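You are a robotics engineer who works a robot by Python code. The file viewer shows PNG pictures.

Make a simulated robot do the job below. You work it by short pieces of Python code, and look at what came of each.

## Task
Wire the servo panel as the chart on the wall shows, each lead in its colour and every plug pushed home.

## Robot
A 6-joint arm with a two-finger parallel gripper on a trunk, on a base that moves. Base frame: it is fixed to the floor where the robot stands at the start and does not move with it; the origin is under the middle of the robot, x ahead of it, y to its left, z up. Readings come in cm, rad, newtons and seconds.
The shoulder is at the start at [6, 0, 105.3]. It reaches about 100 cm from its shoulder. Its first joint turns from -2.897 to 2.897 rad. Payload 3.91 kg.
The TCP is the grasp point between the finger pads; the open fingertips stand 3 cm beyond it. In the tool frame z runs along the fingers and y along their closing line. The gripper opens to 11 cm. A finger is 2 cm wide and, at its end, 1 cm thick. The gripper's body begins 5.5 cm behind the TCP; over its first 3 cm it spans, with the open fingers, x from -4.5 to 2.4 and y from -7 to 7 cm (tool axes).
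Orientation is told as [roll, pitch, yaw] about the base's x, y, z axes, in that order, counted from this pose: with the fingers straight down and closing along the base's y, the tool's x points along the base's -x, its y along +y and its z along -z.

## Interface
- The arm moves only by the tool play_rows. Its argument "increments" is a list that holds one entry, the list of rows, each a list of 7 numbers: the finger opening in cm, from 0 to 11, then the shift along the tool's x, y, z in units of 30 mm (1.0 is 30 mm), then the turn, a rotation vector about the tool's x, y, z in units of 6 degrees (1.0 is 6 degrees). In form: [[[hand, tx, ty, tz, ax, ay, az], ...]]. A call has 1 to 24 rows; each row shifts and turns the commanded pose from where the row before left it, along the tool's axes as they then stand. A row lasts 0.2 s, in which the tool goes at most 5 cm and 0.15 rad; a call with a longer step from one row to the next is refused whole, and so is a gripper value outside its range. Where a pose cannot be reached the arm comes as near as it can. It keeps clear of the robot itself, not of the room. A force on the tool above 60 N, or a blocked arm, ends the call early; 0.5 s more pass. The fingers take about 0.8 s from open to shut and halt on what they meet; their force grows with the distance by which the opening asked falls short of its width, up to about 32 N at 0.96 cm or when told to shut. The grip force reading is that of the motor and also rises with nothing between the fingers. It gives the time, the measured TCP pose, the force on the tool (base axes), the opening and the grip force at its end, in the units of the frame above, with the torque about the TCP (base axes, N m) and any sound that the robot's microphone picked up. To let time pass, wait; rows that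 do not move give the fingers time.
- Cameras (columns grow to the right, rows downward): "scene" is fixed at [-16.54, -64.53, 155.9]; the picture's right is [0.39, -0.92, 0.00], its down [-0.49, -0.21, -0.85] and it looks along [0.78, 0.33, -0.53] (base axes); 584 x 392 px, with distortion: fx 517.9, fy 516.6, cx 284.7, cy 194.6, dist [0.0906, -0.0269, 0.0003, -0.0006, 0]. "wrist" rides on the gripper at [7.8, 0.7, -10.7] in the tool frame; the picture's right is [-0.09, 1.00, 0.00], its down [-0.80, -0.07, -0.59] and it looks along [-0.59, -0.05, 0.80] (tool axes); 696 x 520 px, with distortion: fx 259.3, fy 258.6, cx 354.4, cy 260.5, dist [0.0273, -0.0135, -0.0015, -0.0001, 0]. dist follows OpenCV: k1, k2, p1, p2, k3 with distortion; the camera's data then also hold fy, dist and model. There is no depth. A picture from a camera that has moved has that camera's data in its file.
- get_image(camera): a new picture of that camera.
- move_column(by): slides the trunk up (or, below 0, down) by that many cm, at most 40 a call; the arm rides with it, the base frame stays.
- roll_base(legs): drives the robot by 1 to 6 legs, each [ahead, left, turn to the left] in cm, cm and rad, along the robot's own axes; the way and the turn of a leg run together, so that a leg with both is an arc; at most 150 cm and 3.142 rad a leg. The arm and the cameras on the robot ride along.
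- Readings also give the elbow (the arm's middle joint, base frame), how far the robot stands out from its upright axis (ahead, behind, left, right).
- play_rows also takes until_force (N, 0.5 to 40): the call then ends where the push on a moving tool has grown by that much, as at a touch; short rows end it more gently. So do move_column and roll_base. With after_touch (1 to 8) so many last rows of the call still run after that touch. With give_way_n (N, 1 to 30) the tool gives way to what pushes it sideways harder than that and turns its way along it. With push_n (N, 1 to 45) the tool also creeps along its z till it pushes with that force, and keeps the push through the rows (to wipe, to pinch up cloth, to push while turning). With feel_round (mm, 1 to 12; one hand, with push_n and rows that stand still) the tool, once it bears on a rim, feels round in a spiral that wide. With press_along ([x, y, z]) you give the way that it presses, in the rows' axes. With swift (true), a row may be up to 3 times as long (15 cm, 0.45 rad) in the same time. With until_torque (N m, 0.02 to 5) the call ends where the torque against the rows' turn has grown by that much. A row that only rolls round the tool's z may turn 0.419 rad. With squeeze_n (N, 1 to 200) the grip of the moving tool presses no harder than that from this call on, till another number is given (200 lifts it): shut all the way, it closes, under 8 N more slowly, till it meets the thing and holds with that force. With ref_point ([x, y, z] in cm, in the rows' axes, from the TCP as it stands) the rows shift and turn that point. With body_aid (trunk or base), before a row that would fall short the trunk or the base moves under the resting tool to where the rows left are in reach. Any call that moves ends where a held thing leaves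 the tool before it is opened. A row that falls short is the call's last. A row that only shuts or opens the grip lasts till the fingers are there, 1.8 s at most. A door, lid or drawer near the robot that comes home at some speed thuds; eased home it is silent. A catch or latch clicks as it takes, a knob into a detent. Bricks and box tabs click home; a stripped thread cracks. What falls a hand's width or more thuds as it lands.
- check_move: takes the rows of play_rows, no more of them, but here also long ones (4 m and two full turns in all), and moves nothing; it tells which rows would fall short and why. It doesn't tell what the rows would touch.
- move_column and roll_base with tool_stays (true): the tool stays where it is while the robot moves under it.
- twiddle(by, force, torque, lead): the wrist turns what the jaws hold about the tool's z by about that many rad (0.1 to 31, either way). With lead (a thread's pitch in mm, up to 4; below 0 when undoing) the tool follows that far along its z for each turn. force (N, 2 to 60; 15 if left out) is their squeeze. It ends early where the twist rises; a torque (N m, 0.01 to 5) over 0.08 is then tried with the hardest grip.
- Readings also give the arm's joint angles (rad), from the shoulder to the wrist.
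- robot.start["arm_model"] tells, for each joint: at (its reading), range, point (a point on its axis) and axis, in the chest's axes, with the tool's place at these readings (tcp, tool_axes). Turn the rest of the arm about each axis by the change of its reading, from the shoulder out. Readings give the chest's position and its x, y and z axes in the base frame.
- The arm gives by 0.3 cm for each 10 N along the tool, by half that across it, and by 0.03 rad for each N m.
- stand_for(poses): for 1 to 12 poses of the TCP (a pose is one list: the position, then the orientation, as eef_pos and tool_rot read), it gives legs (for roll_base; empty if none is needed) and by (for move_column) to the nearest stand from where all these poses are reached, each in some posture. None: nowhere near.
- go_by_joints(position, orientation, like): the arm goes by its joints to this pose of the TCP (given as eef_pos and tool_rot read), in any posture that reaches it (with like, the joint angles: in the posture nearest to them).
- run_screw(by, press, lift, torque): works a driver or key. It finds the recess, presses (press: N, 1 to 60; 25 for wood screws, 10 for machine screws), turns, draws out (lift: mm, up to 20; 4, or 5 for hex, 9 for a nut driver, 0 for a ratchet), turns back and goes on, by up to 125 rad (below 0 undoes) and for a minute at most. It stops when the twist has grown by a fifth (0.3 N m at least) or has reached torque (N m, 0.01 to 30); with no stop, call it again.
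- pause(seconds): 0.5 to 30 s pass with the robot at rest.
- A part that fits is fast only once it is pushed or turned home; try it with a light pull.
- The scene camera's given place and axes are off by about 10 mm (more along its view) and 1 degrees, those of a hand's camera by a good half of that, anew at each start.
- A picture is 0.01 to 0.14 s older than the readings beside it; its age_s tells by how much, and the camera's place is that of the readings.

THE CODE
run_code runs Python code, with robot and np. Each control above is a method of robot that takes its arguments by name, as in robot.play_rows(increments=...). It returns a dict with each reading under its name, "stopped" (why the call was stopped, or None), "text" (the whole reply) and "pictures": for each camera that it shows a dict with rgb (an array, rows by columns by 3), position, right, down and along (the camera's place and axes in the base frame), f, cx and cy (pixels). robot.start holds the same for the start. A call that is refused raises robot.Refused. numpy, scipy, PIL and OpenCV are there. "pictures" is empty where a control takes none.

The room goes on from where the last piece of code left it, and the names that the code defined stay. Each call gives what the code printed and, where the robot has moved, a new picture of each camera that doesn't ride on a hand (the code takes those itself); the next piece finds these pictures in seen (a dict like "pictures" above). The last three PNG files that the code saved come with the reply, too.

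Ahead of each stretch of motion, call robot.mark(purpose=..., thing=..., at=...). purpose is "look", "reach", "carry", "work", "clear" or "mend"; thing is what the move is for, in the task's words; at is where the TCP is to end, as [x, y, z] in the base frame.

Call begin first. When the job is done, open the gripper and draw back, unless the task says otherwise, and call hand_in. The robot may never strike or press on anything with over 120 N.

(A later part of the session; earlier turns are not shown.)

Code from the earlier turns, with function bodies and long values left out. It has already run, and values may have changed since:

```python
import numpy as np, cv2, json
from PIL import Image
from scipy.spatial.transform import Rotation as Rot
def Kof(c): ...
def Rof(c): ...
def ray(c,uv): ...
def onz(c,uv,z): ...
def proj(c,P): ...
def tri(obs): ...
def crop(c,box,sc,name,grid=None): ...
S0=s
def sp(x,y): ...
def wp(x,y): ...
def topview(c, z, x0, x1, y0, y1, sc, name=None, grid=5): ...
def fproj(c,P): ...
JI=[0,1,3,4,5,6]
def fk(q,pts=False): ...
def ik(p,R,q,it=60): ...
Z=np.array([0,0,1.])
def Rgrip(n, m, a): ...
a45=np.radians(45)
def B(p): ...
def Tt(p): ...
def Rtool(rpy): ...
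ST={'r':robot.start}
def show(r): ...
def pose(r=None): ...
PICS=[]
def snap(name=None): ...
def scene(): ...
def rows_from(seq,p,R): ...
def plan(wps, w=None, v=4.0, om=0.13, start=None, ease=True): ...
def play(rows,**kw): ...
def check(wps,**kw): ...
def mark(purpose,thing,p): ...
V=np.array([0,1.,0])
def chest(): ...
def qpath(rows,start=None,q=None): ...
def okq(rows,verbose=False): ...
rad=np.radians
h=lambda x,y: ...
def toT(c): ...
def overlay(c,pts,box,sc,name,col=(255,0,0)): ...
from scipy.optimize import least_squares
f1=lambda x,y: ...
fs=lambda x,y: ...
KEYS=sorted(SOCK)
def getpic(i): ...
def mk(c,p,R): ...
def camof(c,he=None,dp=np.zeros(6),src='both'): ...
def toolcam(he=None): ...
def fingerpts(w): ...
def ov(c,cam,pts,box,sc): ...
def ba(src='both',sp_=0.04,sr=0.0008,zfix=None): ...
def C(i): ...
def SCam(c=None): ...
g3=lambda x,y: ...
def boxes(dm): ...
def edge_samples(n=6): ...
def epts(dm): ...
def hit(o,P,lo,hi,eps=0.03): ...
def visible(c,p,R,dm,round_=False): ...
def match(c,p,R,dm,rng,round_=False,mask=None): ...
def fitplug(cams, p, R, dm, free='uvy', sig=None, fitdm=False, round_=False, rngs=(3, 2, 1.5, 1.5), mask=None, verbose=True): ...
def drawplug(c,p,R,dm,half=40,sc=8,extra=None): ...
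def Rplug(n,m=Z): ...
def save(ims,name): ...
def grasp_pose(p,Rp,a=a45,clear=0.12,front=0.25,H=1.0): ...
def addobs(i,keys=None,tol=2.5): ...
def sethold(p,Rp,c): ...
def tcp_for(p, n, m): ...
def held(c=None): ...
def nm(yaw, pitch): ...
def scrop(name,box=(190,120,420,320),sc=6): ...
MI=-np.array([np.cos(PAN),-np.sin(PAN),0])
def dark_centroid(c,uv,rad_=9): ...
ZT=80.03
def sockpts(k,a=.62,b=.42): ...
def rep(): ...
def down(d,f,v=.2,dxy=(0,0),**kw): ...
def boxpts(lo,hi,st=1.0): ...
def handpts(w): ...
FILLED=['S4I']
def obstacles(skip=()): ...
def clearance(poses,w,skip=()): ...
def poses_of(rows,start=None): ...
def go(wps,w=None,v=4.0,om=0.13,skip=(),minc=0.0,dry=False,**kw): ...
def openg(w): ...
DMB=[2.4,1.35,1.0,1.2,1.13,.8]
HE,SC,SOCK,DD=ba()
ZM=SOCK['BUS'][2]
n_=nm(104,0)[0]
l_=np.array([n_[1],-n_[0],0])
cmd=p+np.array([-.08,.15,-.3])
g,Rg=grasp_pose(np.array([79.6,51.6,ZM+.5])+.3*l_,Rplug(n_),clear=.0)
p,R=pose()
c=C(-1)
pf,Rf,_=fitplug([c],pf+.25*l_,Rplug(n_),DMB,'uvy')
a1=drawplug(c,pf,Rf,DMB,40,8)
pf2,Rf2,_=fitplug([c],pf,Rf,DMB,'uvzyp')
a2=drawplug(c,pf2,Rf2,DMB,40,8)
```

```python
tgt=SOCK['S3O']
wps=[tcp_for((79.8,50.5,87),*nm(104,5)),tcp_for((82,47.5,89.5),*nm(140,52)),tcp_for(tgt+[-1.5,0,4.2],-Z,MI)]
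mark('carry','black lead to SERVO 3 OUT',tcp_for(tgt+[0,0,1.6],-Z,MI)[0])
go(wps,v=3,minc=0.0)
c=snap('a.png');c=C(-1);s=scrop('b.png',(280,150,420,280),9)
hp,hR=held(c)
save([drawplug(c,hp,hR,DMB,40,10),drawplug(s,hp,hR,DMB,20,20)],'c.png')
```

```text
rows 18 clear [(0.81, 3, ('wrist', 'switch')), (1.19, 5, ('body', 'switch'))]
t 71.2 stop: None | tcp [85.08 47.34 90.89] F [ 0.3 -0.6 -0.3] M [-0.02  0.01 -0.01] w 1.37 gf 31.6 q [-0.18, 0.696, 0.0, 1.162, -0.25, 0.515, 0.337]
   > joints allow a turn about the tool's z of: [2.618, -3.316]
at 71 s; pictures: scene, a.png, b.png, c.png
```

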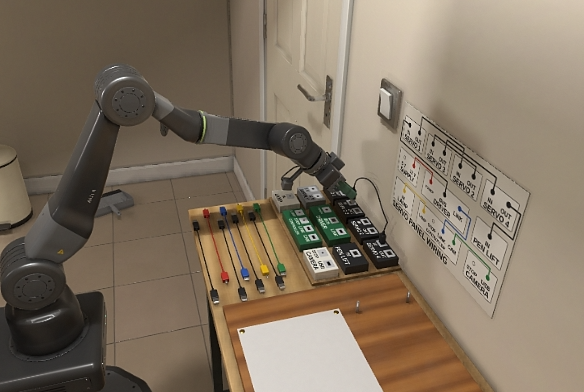

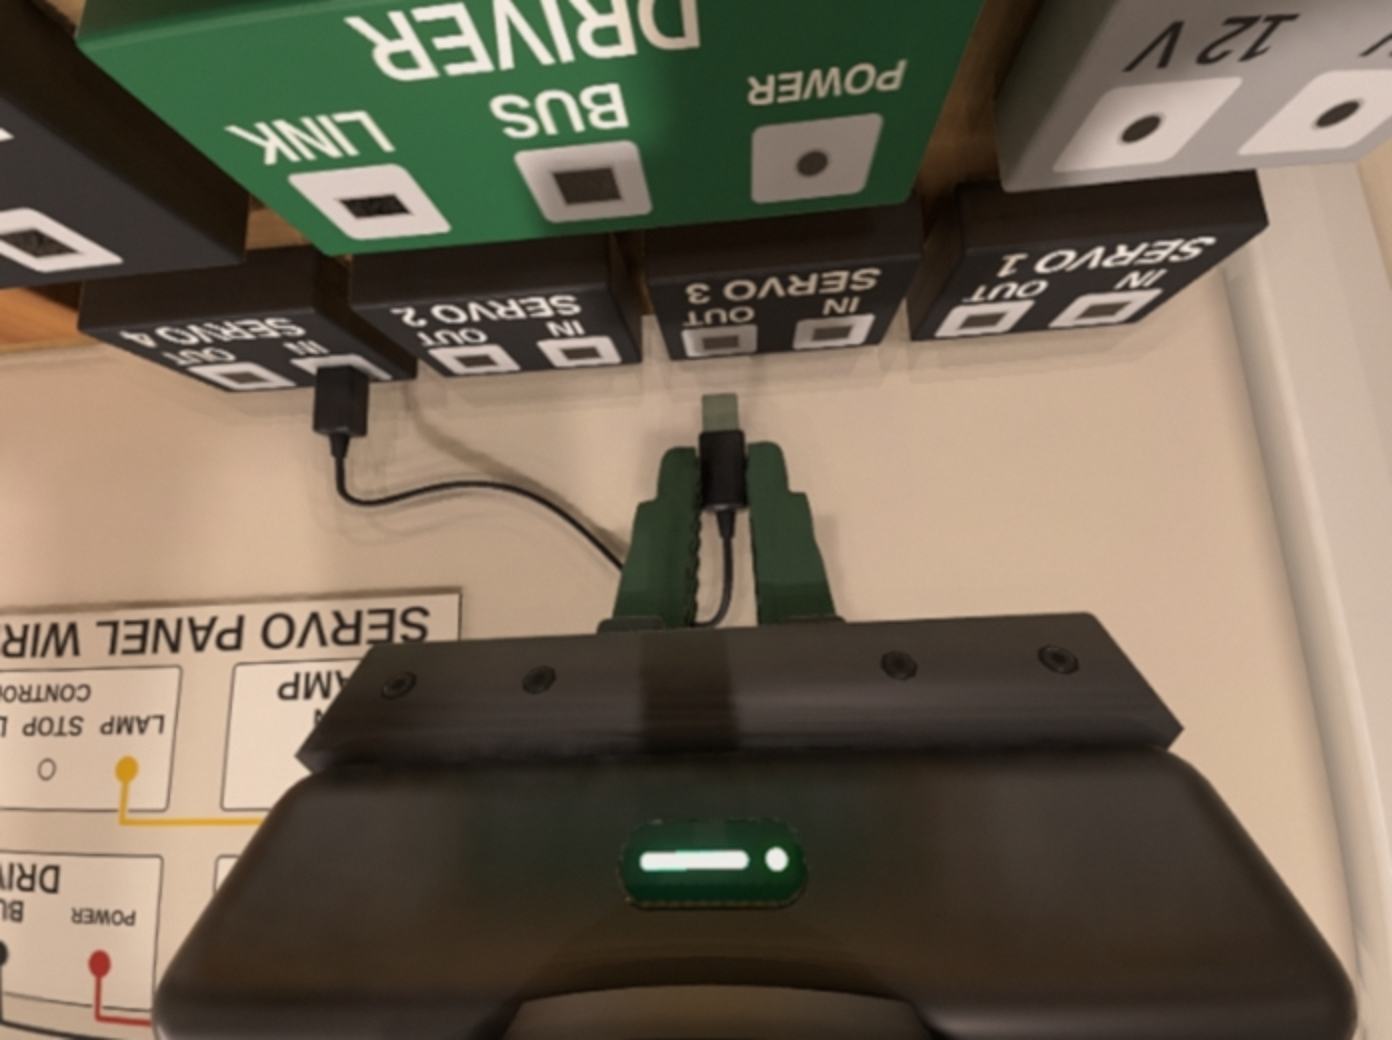

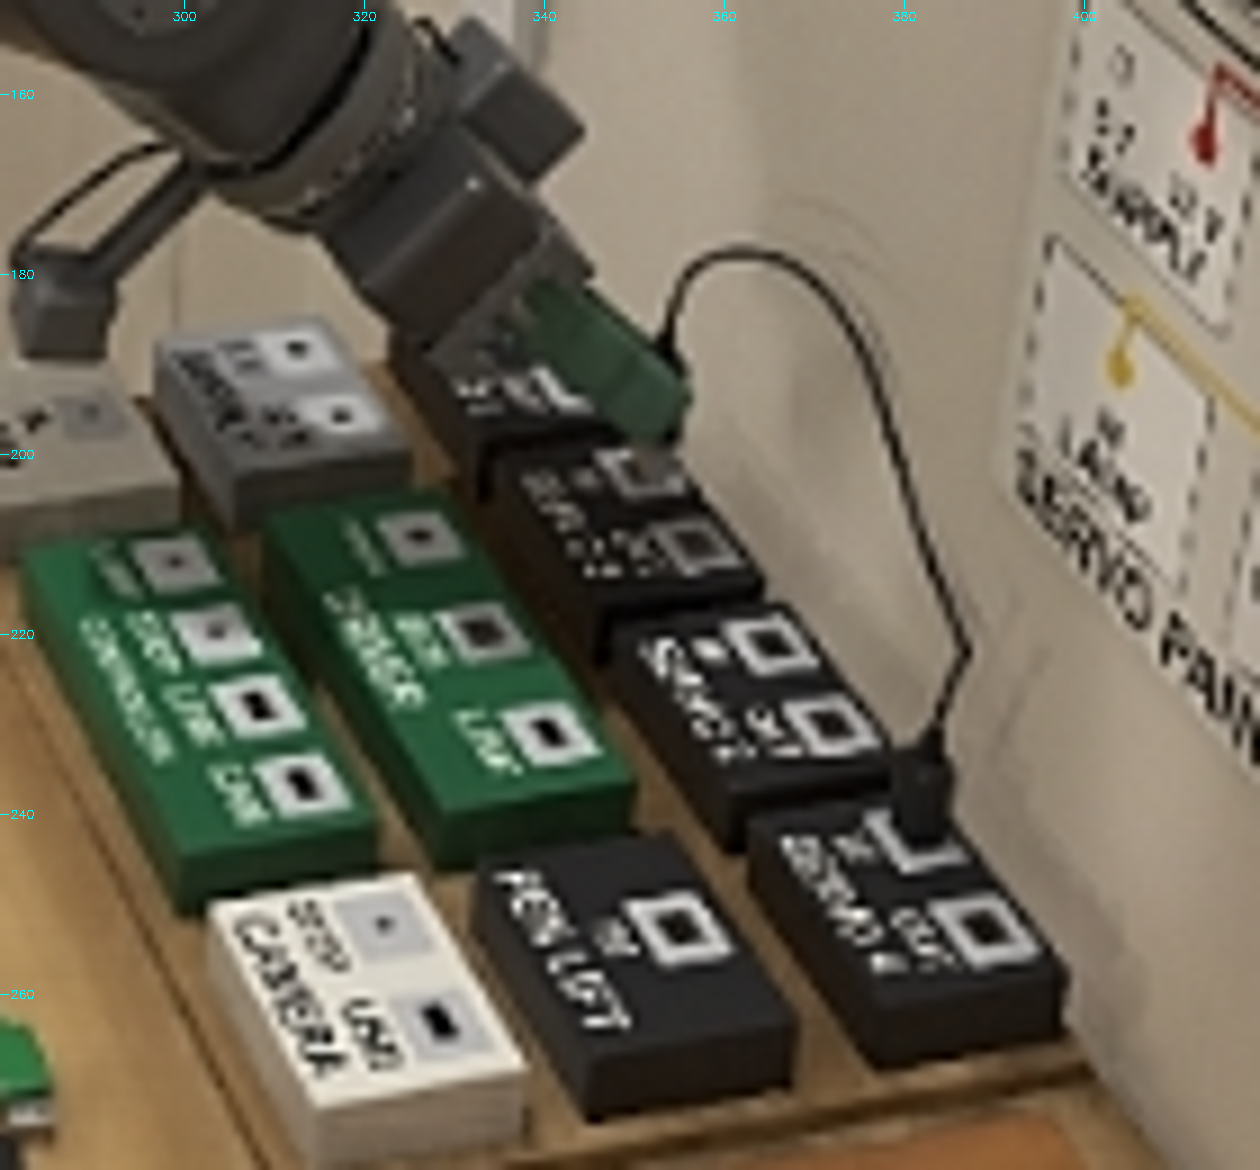

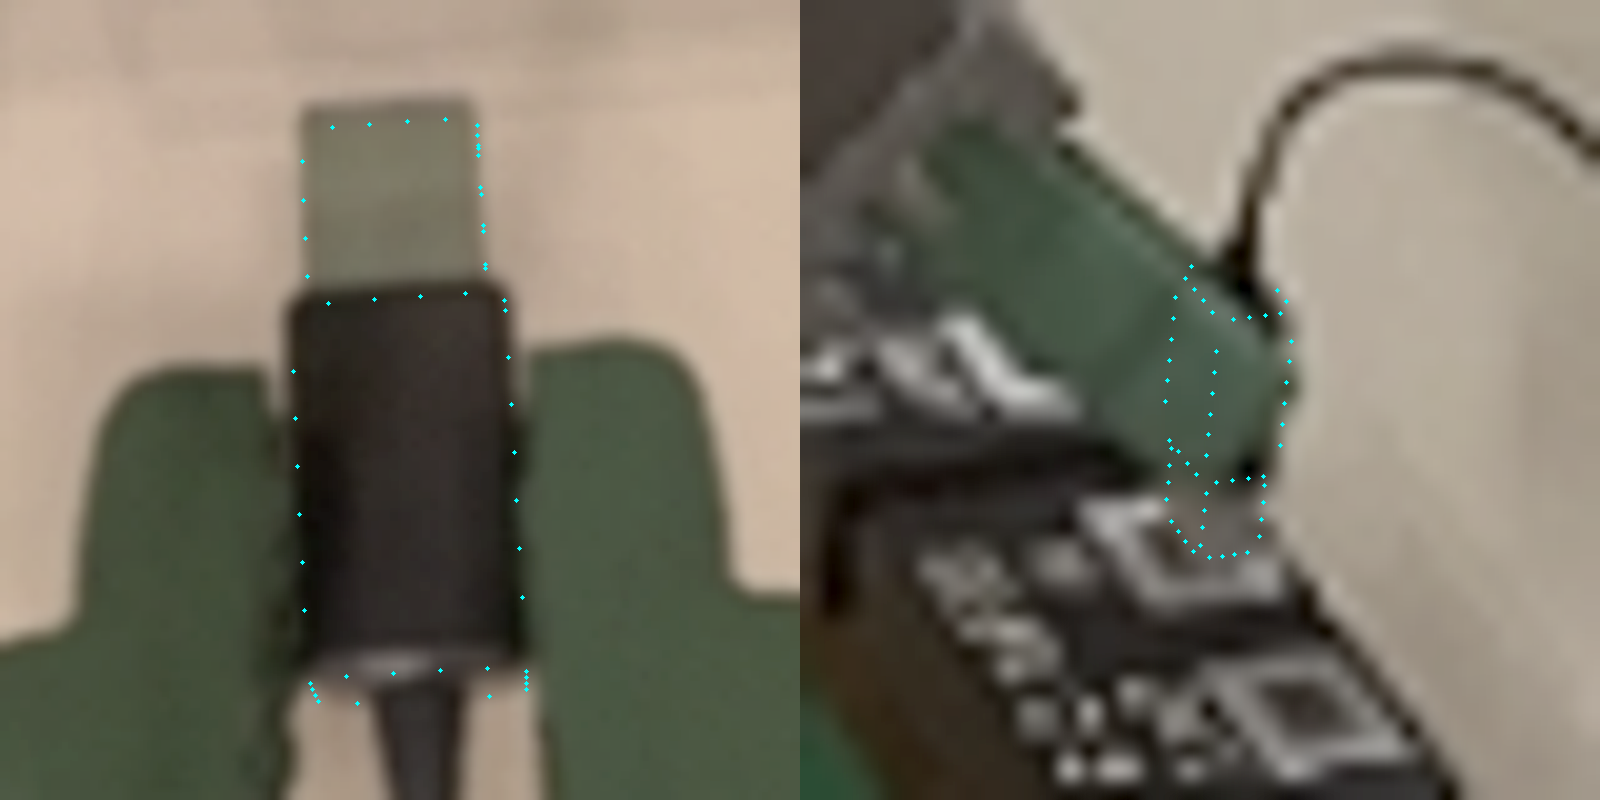

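```python
def onu(c,uv,u):
    o,d=ray(c,uv);return o+d*(u-o[0])/d[0]
print('switch',[onu(SCam(),uv,91.0).round(1) for uv in ((382,79),(402,91),(396,127),(377,113))])
print('wall by chart',tri([(C(8),h(790,396)),(SCam(),(389.8,204.5))]),tri([(C(8),h(83,446)),(SCam(),(491.8,318.2))]))
def fithold(cams,dm,ph=None,a=None,free=(1,1,1),fitdm=False,sig=(.3,.25,.12),round_=False,verbose=True):
    ph0=np.array(ST['ph'] if ph is None else ph,float);a0=ST['a'] if a is None else a;dm=np.array(dm,float)
    n0=np.array([np.sin(a0),0,np.cos(a0)]);m0=np.array([np.cos(a0),0,-np.sin(a0)])
    def ap(x,c):
        p=ph0+n0*x[0]+m0*x[1]+np.array([0,x[3],0]);a=a0+x[2]
        Rp=Rplug([np.sin(a),0,np.cos(a)],[np.cos(a),0,-np.sin(a)])
        return c['tp2']+c['tR2']@p,c['tR2']@Rp,(dm+x[4:] if fitdm else dm),p,a
    x=np.zeros(10 if fitdm else 4);sg=np.r_[np.where(free,sig,1e-3),.05]
    for rng in (3,2,1.5,1.5):
        M=[match(c,*ap(x,c)[:3],rng,round_) for c in cams]
        def res(x):
            out=[]
            for c,m in zip(cams,M):
                pp,RR,d=ap(x,c)[:3];P=epts(d)@RR.T+pp;out.append((((fproj(c,P)-m[1])*m[2]).sum(1)*m[3])[m[0]]/.3)
            return np.concatenate(out+[x[:4]/sg,x[4:]/np.array([.3,.3,.02,.3,.3,.02])[:len(x)-4]])
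        s=least_squares(res,x,loss='cauchy');x=s.x
    sd=np.sqrt(np.diag(np.linalg.inv(s.jac.T@s.jac)))
    _,_,d,p,a=ap(x,cams[0])
    if verbose: print('hold fit: along,up,pitch,side',x[:4].round(3),'sd',sd[:4].round(3),'mad',round(np.median(np.abs(s.fun))*.3,2),'n',len(s.fun),d.round(3) if fitdm else '')
    return p,a,d
PH1=np.array([.56,0,3.79]);A1=rad(44.8)
_,_,DMH=fithold([C(8),C(15),C(11),C(14)],DMB,PH1,A1,free=(0,0,0),fitdm=True)
for i in (8,11,14,15,16): fithold([C(i)],DMH,PH1,A1)
print('now')
ph,a,_=fithold([C(-1)],DMH)
ph2,a2,_=fithold([C(-1)],DMH,free=(1,1,0))
```

```text
switch [array([ 91. ,  46. , 118.6]), array([ 91. ,  36.8, 119.1]), array([ 91.,  37., 111.]), array([ 91. ,  46.3, 110.4])]
wall by chart (array([91.78427241, 36.01263909, 91.86455684]), [array([-0.8, -1.4]), array([ 0.1, -0.7])]) (array([91.75240759, -1.93694787, 92.00302337]), [array([1.1, 1.1]), array([-0.5,  0.7])])
hold fit: along,up,pitch,side [-0.    -0.     0.    -0.005] sd [0.001 0.001 0.001 0.003] mad 0.18 n 200 [2.366 1.378 0.994 1.27  1.144 0.8  ]
hold fit: along,up,pitch,side [-0.053  0.056 -0.041  0.007] sd [0.041 0.088 0.035 0.006] mad 0.15 n 49 
hold fit: along,up,pitch,side [ 0.003 -0.021 -0.013 -0.006] sd [0.032 0.082 0.025 0.006] mad 0.07 n 52 
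hold fit: along,up,pitch,side [ 0.022 -0.069 -0.005 -0.007] sd [0.028 0.075 0.027 0.005] mad 0.13 n 51 
hold fit: along,up,pitch,side [ 0.006 -0.006  0.016 -0.006] sd [0.026 0.067 0.021 0.006] mad 0.07 n 55 
hold fit: along,up,pitch,side [ 0.004  0.034  0.049 -0.011] sd [0.024 0.066 0.03  0.006] mad 0.04 n 48 
now
hold fit: along,up,pitch,side [ 0.073  0.039 -0.022 -0.008] sd [0.029 0.075 0.018 0.005] mad 0.05 n 49 
hold fit: along,up,pitch,side [ 0.097 -0.005 -0.    -0.008] sd [0.024 0.067 0.001 0.005] mad 0.02 n 49
at 71 s; pictures: none, as the robot has not moved
```

```python
_obs0=obstacles
def obstacles(skip=()):
    o=_obs0(skip);o['wall']=(np.array([91.5,-100,0]),np.array([120,200,250.]));o['switch']=(np.array([89.6,36,109.8]),np.array([92,47,119.6]));return o
ST['ph']=np.array([ph2[0],0,ph2[2]]);ST['a']=a2
def aim(k,dm,hgt=.4,via=None):
    wps=(via or [])+[tcp_for(SOCK[k]+[0,0,dm[3]+hgt],-Z,MI)]
    go(wps,v=1.5,minc=0.3)
    snap();c=C(-1);s=SCam(scene());hp,hR=held(c)
    print('aim error',(hp-SOCK[k]).round(2),'nose',hR[:,0].round(3))
    save([drawplug(c,hp,hR,dm,50,8,sockpts(k)),drawplug(s,hp,hR,dm,20,20,sockpts(k))],'c.png')
aim('S3O',DMH)
```

```text
rows 3 clear []
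t 72.3 stop: None | tcp [86.59 47.06 88.74] F [ 0.3  0.5 -0.6] M [-0.01 -0.01 -0.02] w 1.37 gf 32.3 q [-0.171, 0.75, 0.0, 1.134, -0.236, 0.49, 0.318]
   > joints allow a turn about the tool's z of: [2.618, -3.316]
aim error [-0.02 -0.15  1.86] nose [ 0.002 -0.003 -1.   ]
at 72 s; pictures: scene, c.png
```

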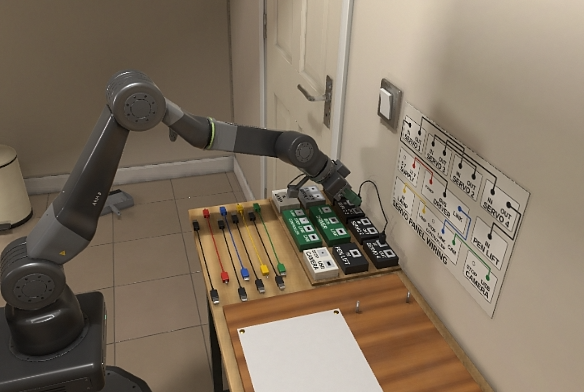

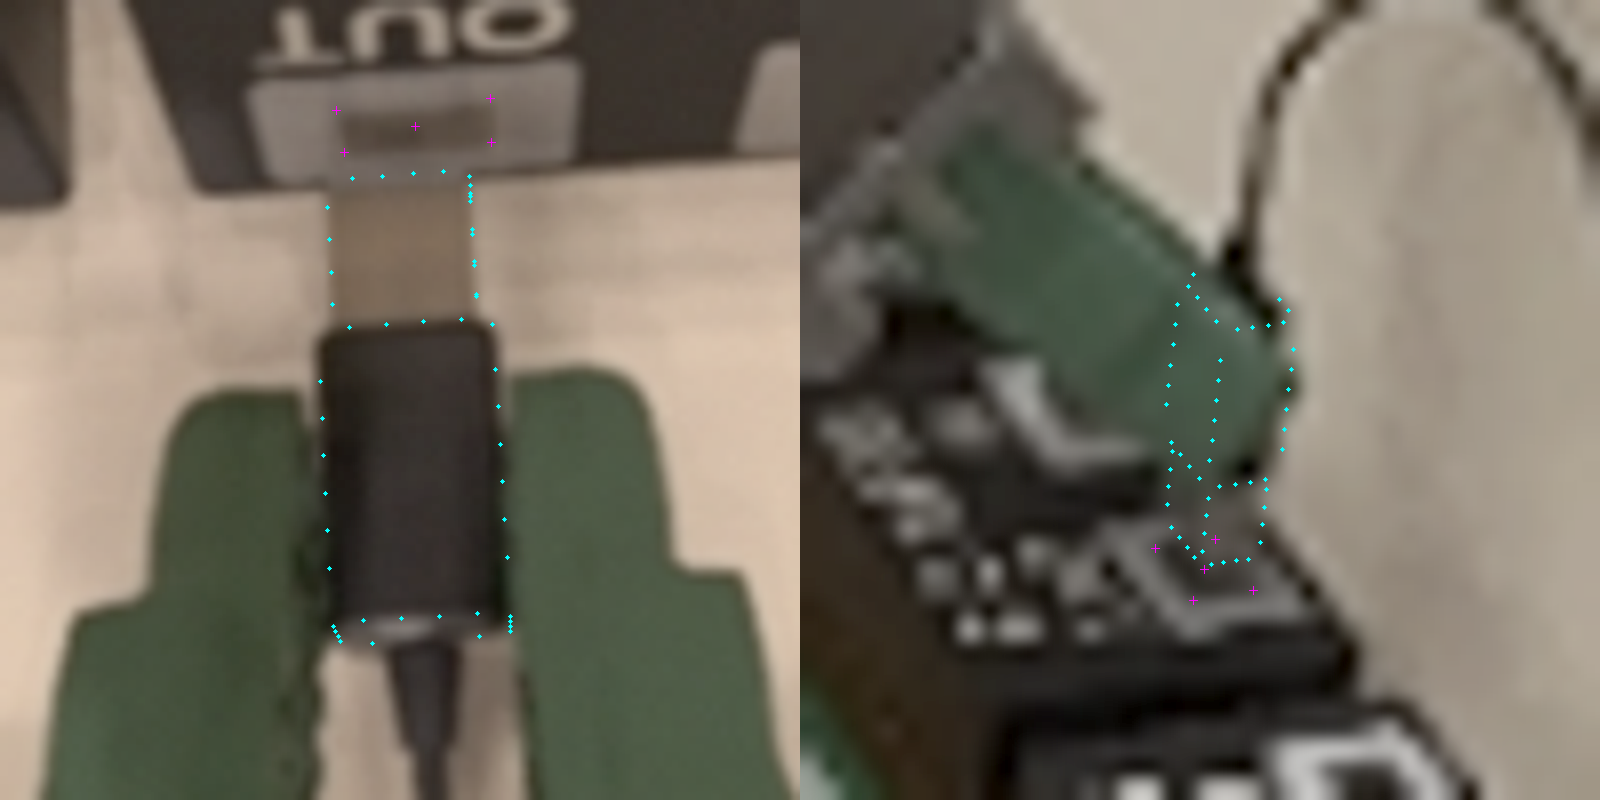

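```python
def refine(i=-1,verbose=True):
    i=i%len(PICS);c0=camof(PICS[i]);ob=[]
    for k in KEYS:
        if k in FILLED: continue
        if (SOCK[k]-c0['position'])@c0['along']<3: continue
        uv=fproj(c0,SOCK[k])[0]
        if not(14<uv[0]<682 and 12<uv[1]<305): continue
        if 295<uv[0]<425 and uv[1]>185: continue
        dist=np.linalg.norm(SOCK[k]-c0['position'])
        q=dark_centroid(c0,uv,int(np.clip(230/dist,9,26)))
        if q is not None and np.linalg.norm(q-uv)<max(2.5,45/dist): ob.append((k,q,max(.25,5/dist)))
    if len(ob)<2: return c0
    P=np.array([SOCK[o[0]] for o in ob]);Q=np.array([o[1] for o in ob]);sg=np.array([o[2] for o in ob])[:,None]
    s=least_squares(lambda x:np.r_[((fproj(camof(PICS[i],HE,x),P)-Q)/sg).ravel(),x[:3]/.04,x[3:]/.001],np.zeros(6),loss='cauchy')
    DD[i]=s.x
    if verbose: print('refine',len(ob),s.x[:3].round(3),'mad',np.median(np.abs(s.fun)).round(2))
    return C(i)
def insert(k,dm,over=.7,f=16,du=0,dv=0):
    c=refine();hp,hR=held(c);e=SOCK[k]+[du,dv,0]-hp;print('error',(-e).round(2))
    mark('work','plug into '+NAME[k],tcp_for(SOCK[k],-Z,MI)[0])
    p,R=c['tp2'],c['tR2'];lat=np.array([e[0],e[1],0]);tot=-e[2]+over
    ds=[.1,.2]+list(np.linspace(.2,tot,int(np.ceil((tot-.2)/.22))+1)[1:])
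    r=play(rows_from([(p+lat-Z*d,R,0) for d in ds],p,R),until_force=f);rep();return r
NAME={'S1I':'SERVO 1 IN','S1O':'SERVO 1 OUT','S2I':'SERVO 2 IN','S2O':'SERVO 2 OUT','S3I':'SERVO 3 IN','S3O':'SERVO 3 OUT','S4I':'SERVO 4 IN','S4O':'SERVO 4 OUT','PEN':'PEN LIFT IN','BUS':'DRIVER BUS','PWR':'DRIVER POWER','DLINK':'DRIVER LINK','12V':'SUPPLY 12 V','LAMPIN':'LAMP IN','CLAMP':'CONTROLLER LAMP','CLINK':'CONTROLLER LINK','CCAM':'CONTROLLER CAM','USB':'CAMERA USB'}
def look(k,dm):
    snap();c=C(-1);s=SCam(scene());hp,hR=held(c)
    save([drawplug(c,hp,hR,dm,50,8,sockpts(k)),drawplug(s,hp,hR,dm,20,20,sockpts(k))],'c.png')
r=insert('S3O',DMH);look('S3O',DMH)
```

```text
refine 8 [-0.016 -0.022 -0.029] mad 0.29
error [-0.04 -0.17  1.83]
t 75.2 stop: None | tcp [86.46 47.22 86.87] F [-0.5 -2.  12.6] M [-0.07 -0.28 -0.04] w 1.37 gf 31.9 q [-0.175, 0.771, 0.0, 1.168, -0.274, 0.428, 0.36]
   > joints allow a turn about the tool's z of: [2.618, -3.316]
   > heard: snap
   plug face [88.98 47.22 83.47] above socket 0.02 nose [ 0.013  0.    -1.   ]
at 75 s; pictures: scene, c.png
```

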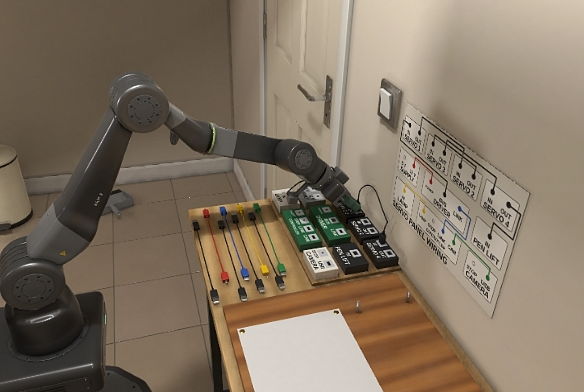

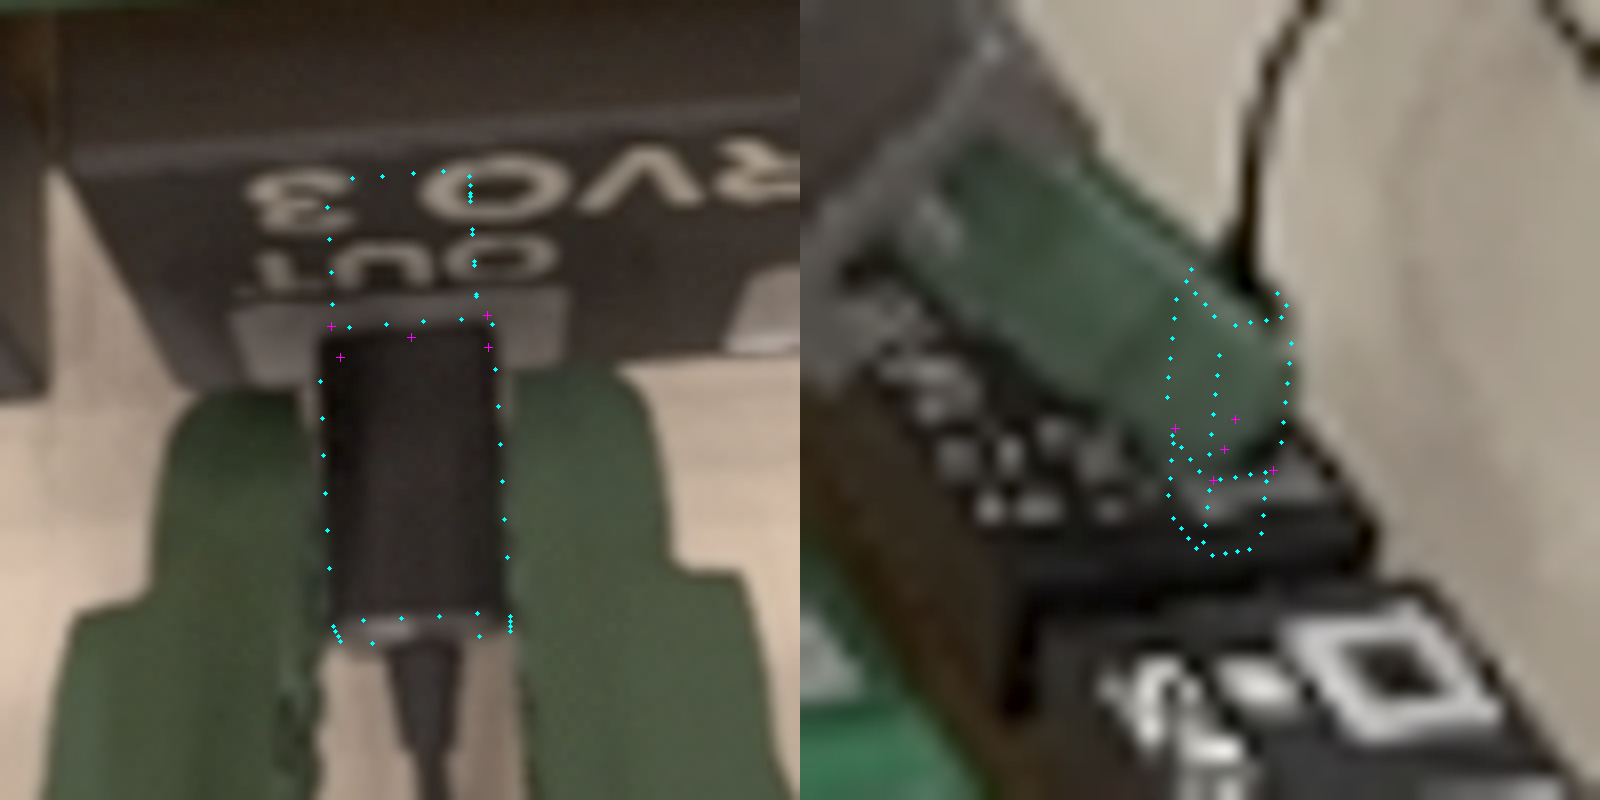

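```python
def armpts(q):
    qq=np.zeros(7);qq[JI]=q[:6];T,J=fk(qq,True);cp,cR=chest()
    o4,a4=J[3];ow=J[4][0];end=o4+a4*((ow-o4)@a4)
    return np.array([end-a4*t for t in (0,4,8,12,16,20,26,32)]+[(end+ow)/2])@cR.T+cp
def armclear(Q):
    O=obstacles();best={}
    for i,q in enumerate(Q):
        P=armpts(q)
        for k,(lo,hi) in O.items():
            d=np.linalg.norm(np.maximum(np.maximum(lo-P,P-hi),0),axis=1).min()-5.0
            if d<best.get(k,(9e9,))[0]: best[k]=(d,i)
    return sorted([(round(float(d),2),i,('forearm',k)) for k,(d,i) in best.items()])
def shaped(rows):
    # smooth the path over one swing of the hanging plug
    p0,R0_=pose();ps=poses_of(rows);wts=np.array([1,1,1,1,.3]);wts/=wts.sum();n=len(wts)
    seq=[(p0,R0_)]*(n-1)+ps+[ps[-1]]*(n-1);out=[]
    for i in range(len(ps)+n-1):
        w_=seq[i:i+n];out.append((sum(a*b[0] for a,b in zip(wts,w_)),Rot.from_matrix([b[1] for b in w_]).mean(wts).as_matrix(),rows[-1][0]))
    return rows_from(out,p0,R0_)
def go(wps,w=None,v=4.0,om=0.13,skip=(),minc=0.0,dry=False,shape=False,**kw):
    rows=plan(wps,w,v,om,ease=not shape)
    if shape: rows=shaped(rows)
    if not okq(rows): raise RuntimeError('path out of range')
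    Q=qpath(rows)
    cl=sorted(clearance(poses_of(rows),rows[-1][0] if rows[-1][0]>0 else ST['r']['gripper_width'],skip)+armclear(Q))
    print('rows',len(rows),'min elbow',Q[:,2].min().round(2),'wrist',Q[:,4].min().round(2),Q[:,4].max().round(2),'clear',[c for c in cl if c[0]<1.5][:6])
    if dry: return rows
    if cl[0][0]<minc: raise RuntimeError('too close')
    return play(rows,**kw)
def pullcheck():
    p,R=pose();F=Tt(ST['r']['ft_force'])[2];d=F*.06+.22
    z0=held()[0][2]
    r=play(rows_from([(p+Z*x,R,0) for x in (d*.5,d,d,d)],p,R));rep()
    return r
def release(k,w=2.3):
    p,R=pose();mark('clear','plug in '+NAME[k],p-3.5*R[:,2])
    if k not in FILLED: FILLED.append(k)
    openg(w)
r=pullcheck()
release('S3O')
p,R=pose()
p4=np.array([63.11,28.1,ZT+.5]);R4=Rplug(-V)
g,Rg=grasp_pose(p4,R4,clear=0.03)
mark('reach','second black lead',g)
go([(p-4*R[:,2],R),((72,40,91),Rgrip(*nm(-135,45),a45)),(g+[0,.6,3.5],Rg)],w=2.1,minc=.5,skip=['S3O'])
c=snap('a.png');s=scrop('b.png',(190,60,420,300),5)
Image.fromarray(np.hstack([np.array(Image.fromarray(x['rgb']).crop((370,72,410,132)).resize((400,600),Image.BICUBIC)) for x in (S0,s)])).save('c.png')
```

```text
t 76.0 stop: None | tcp [86.68 47.23 86.88] F [ 0.5 -2.8 -1.6] M [-0.08  0.03 -0.03] w 1.37 gf 31.3 q [-0.176, 0.771, 0.0, 1.152, -0.26, 0.461, 0.347]
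   > mean force: [-1.86, -2.03, -1.05]
   > joints allow a turn about the tool's z of: [2.618, -3.316]
   plug face [89.14 47.22 83.44] above socket -0.01 nose [-0.005 -0.003 -1.   ]
t 76.8 stop: None | tcp [86.66 47.45 86.97] F [ 0.  -0.4 -1.2] M [-0.01  0.01 -0.01] w 2.27 gf 0.0 q [-0.176, 0.768, 0.0, 1.15, -0.248, 0.461, 0.342]
   > mean force: [-0.52, -0.9, -0.81]
   > joints allow a turn about the tool's z of: [2.618, -3.316]
rows 19 min elbow 0.97 wrist 0.47 1.5 clear []
t 81.1 stop: None | tcp [63.15 31.47 86.33] F [-0.1 -0.3  0.3] M [-0.01 -0.03 -0.03] w 2.1 gf 0.0 q [-0.141, 0.602, 0.0, 1.566, -0.843, 1.241, -1.047]
   > joints allow a turn about the tool's z of: [4.014, -1.92]
at 81 s; pictures: scene, a.png, b.png, c.png
```

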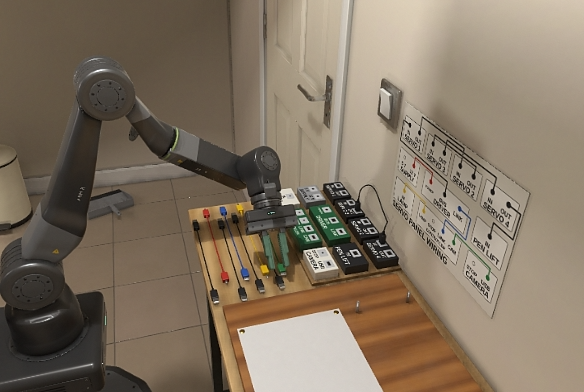

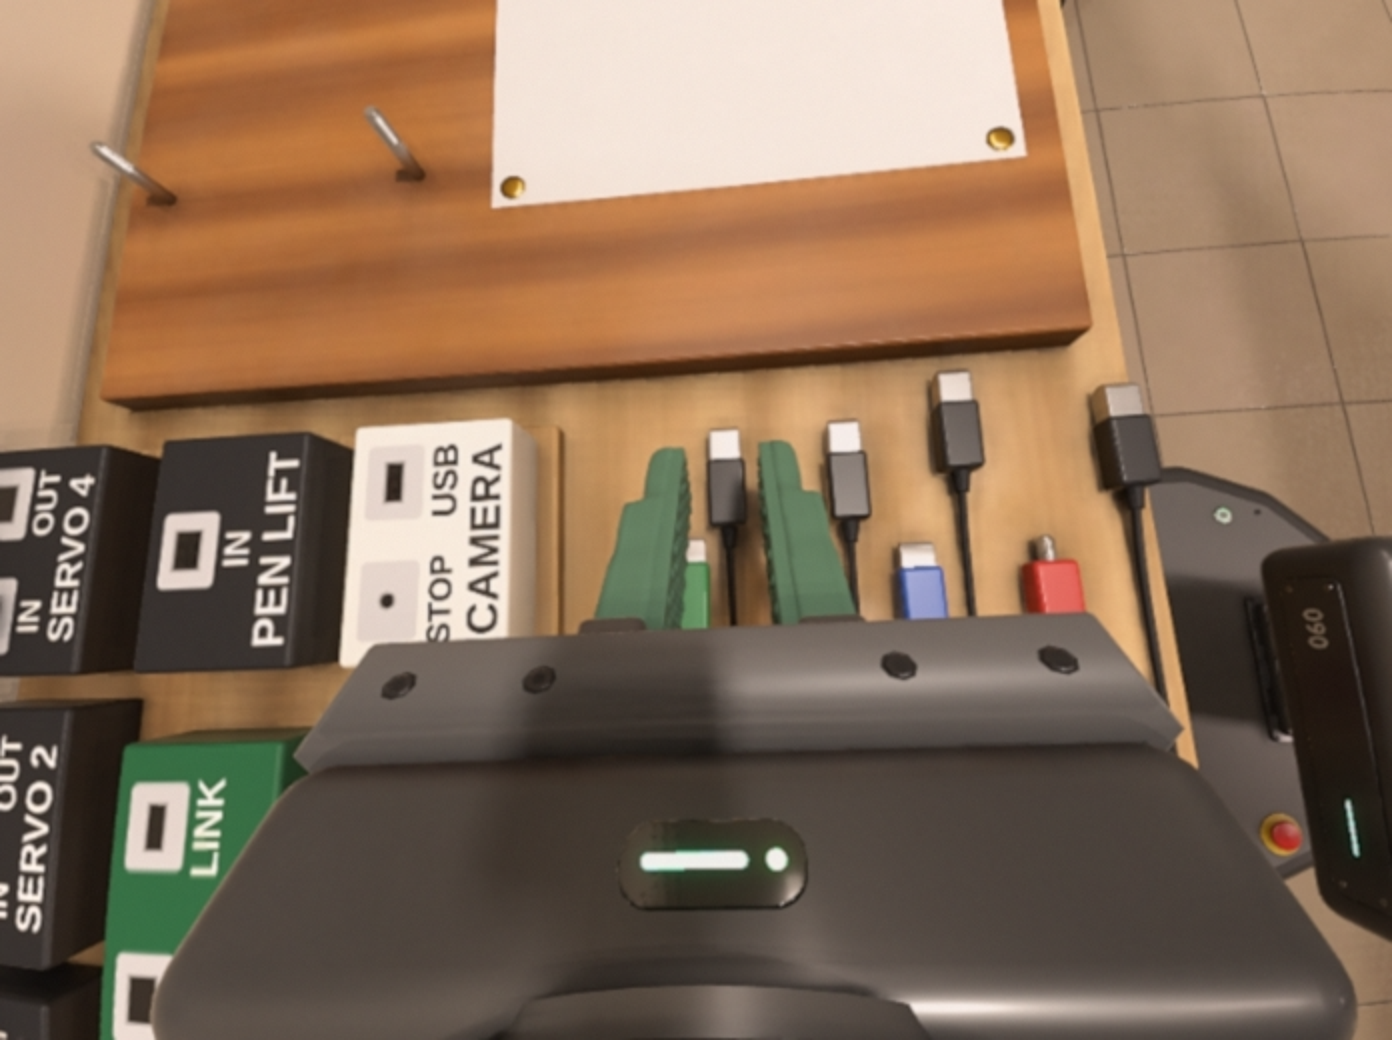

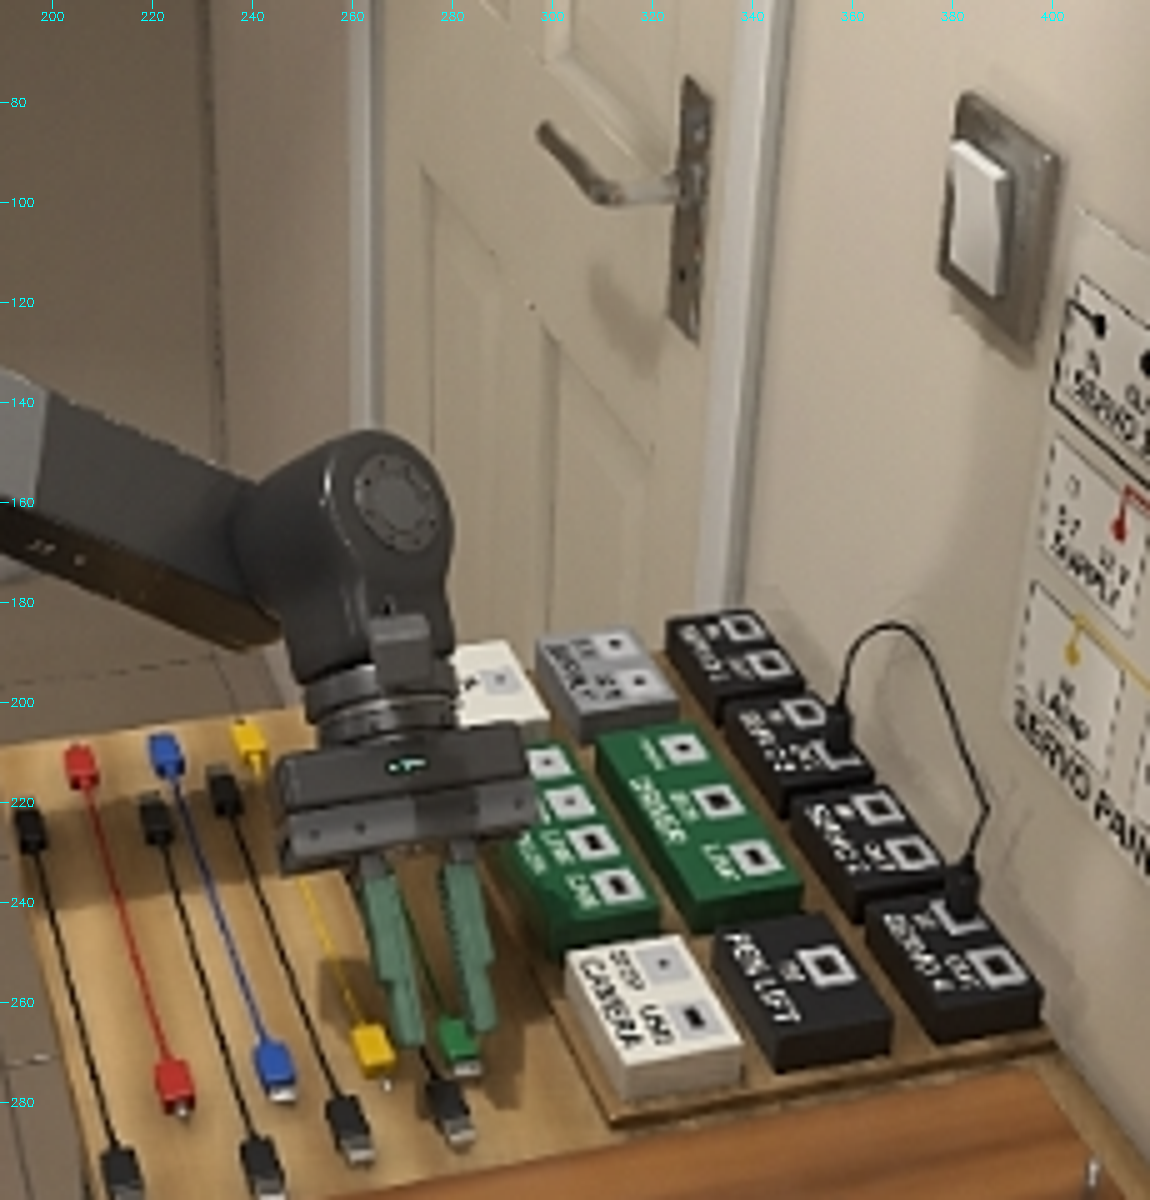

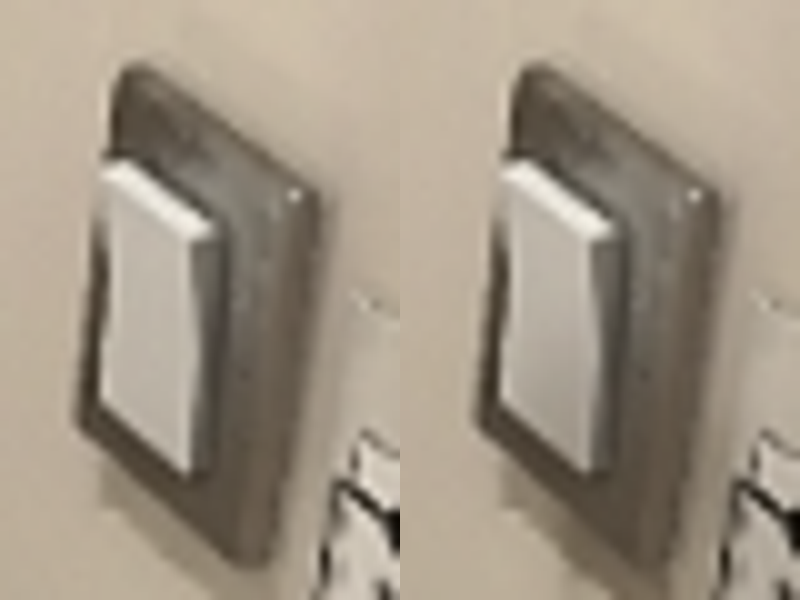

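```python
def pick(p0,Rp0,dm,zs,w=None,clear=.03,round_=False,dside=0,a=a45,front=.25):
    c=refine()
    p,Rp,_=fitplug([c],[p0[0],p0[1],zs+dm[2]/2],Rp0,dm,'uvy',round_=round_)
    a0=drawplug(c,p,Rp,dm,35,8)
    g,Rg=grasp_pose(p,Rp,a=a,clear=clear,H=dm[2],front=front);g=g+dside*Rp[:,1]
    start=(c['tp2'],c['tR2'])
    rows=plan([(g+Z*1.3,Rg),(g,Rg)],w=w,v=1.2,start=start)
    assert okq(rows)
    play(rows,until_force=4)
    snap();c=refine();p,Rp,_=fitplug([c],p,Rp,dm,'uvy',round_=round_)
    a1=drawplug(c,p,Rp,dm,35,8);print('in tool',(c['tR2'].T@(p-c['tp2'])).round(2))
    save([a0,a1],'c.png')
    return p,Rp
def grip(p,Rp,dm,zs,round_=False):
    c0=C(-1);t=c0['tR2'].T@(p-c0['tp2']);p=p-t[1]*c0['tR2'][:,1]
    play([[0,0,0,0,0,0,0]])
    snap();c=refine();y=c['tR2'][:,1];n=Rp[:,0]-y*(Rp[:,0]@y);n[2]=0
    p,Rp,_=fitplug([c],p,Rplug(n),dm,'uv',round_=round_)
    sethold(p,Rp,c);save([drawplug(c,p,Rp,dm,35,8)],'b.png')
p,Rp=pick(p4,R4,DMB,ZT)
grip(p,Rp,DMB,ZT)
```

```text
refine 3 [-0.043  0.011 -0.078] mad 0.11
plug [63.2  28.09 80.53] nose [-0.009 -1.     0.   ] wide [ 1.    -0.009  0.   ] n 54 mad 0.26 sd [0.011 0.014 0.008] 
t 82.8 stop: None | tcp [63.13 31.16 83.15] F [0.2 0.2 0. ] M [-0.01 -0.01  0.  ] w 2.1 gf 0.0 q [-0.129, 0.646, 0.0, 1.595, -0.857, 1.183, -0.988]
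   > joints allow a turn about the tool's z of: [4.014, -1.92]
refine 2 [ 0.024 -0.016  0.03 ] mad 0.34
plug [63.2  28.08 80.53] nose [-0.014 -1.     0.   ] wide [ 1.    -0.014  0.   ] n 56 mad 0.23 sd [0.007 0.01  0.005] 
in tool [ 0.33 -0.08  4.01]
t 83.5 stop: None | tcp [63.09 31.25 83.06] F [0.3 0.2 0.4] M [-0.01 -0.02  0.  ] w 1.39 gf 32.0 q [-0.129, 0.649, 0.0, 1.593, -0.857, 1.185, -0.99]
   > mean force: [-0.18, 0.26, 0.01]
   > joints allow a turn about the tool's z of: [4.014, -1.92]
refine 2 [ 0.135 -0.001  0.008] mad 0.08
plug [63.25 28.09 80.53] nose [-0.009 -1.     0.   ] wide [ 1.    -0.009  0.   ] n 57 mad 0.32 sd [0.008 0.011] 
hold [ 0.4  -0.04  3.94] 45.2
at 84 s; pictures: scene, c.png, b.png
```

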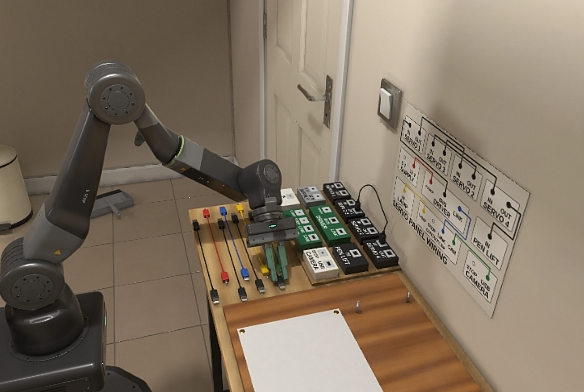

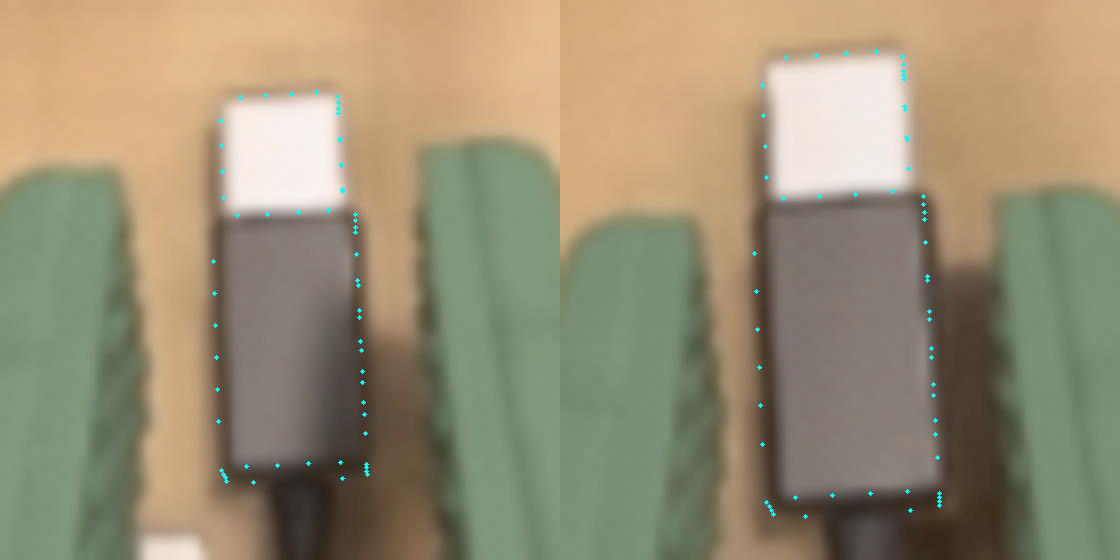

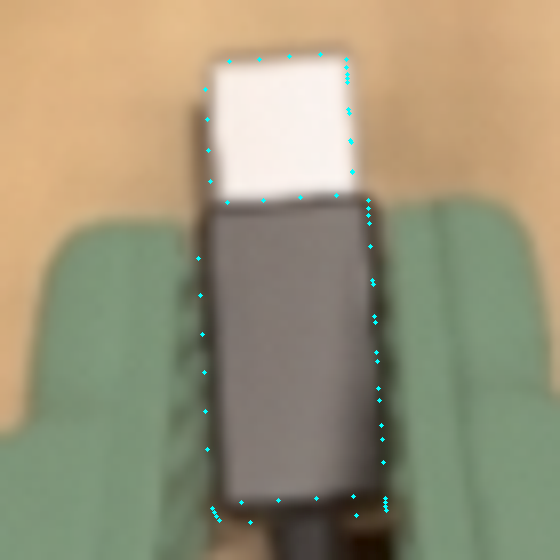

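```python
ST['ph']=np.array([.38,0,3.97])
end=tcp_for((79.6,56.3,105.9),*nm(-98,70))
mark('carry','second black lead',end[0])
r=robot.move_column(by=5);ST['r']=r
wps=[tcp_for((63.2,34,93),*nm(-90,28)),tcp_for((63.3,42.5,100),*nm(-90,50)),tcp_for((64,51.5,105),*nm(-92,66)),tcp_for((69,55,106.2),*nm(-94,69)),end]
go(wps,v=2.2,om=.1,shape=True,minc=1)
c=snap('a.png');s=scrop('b.png',(190,100,420,300))
```

```text
rows 26 min elbow 0.27 wrist 1.19 1.86 clear []
t 91.1 stop: None | tcp [ 79.53  54.9  109.67] F [ 0.1 -0.2 -0.5] M [-0.02  0.01  0.01] w 1.39 gf 31.8 q [-0.14, 0.855, 0.0, 0.269, 0.443, 1.864, -1.147]
   > joints allow a turn about the tool's z of: [4.014, -1.745]
at 93 s; pictures: scene, a.png, b.png
```

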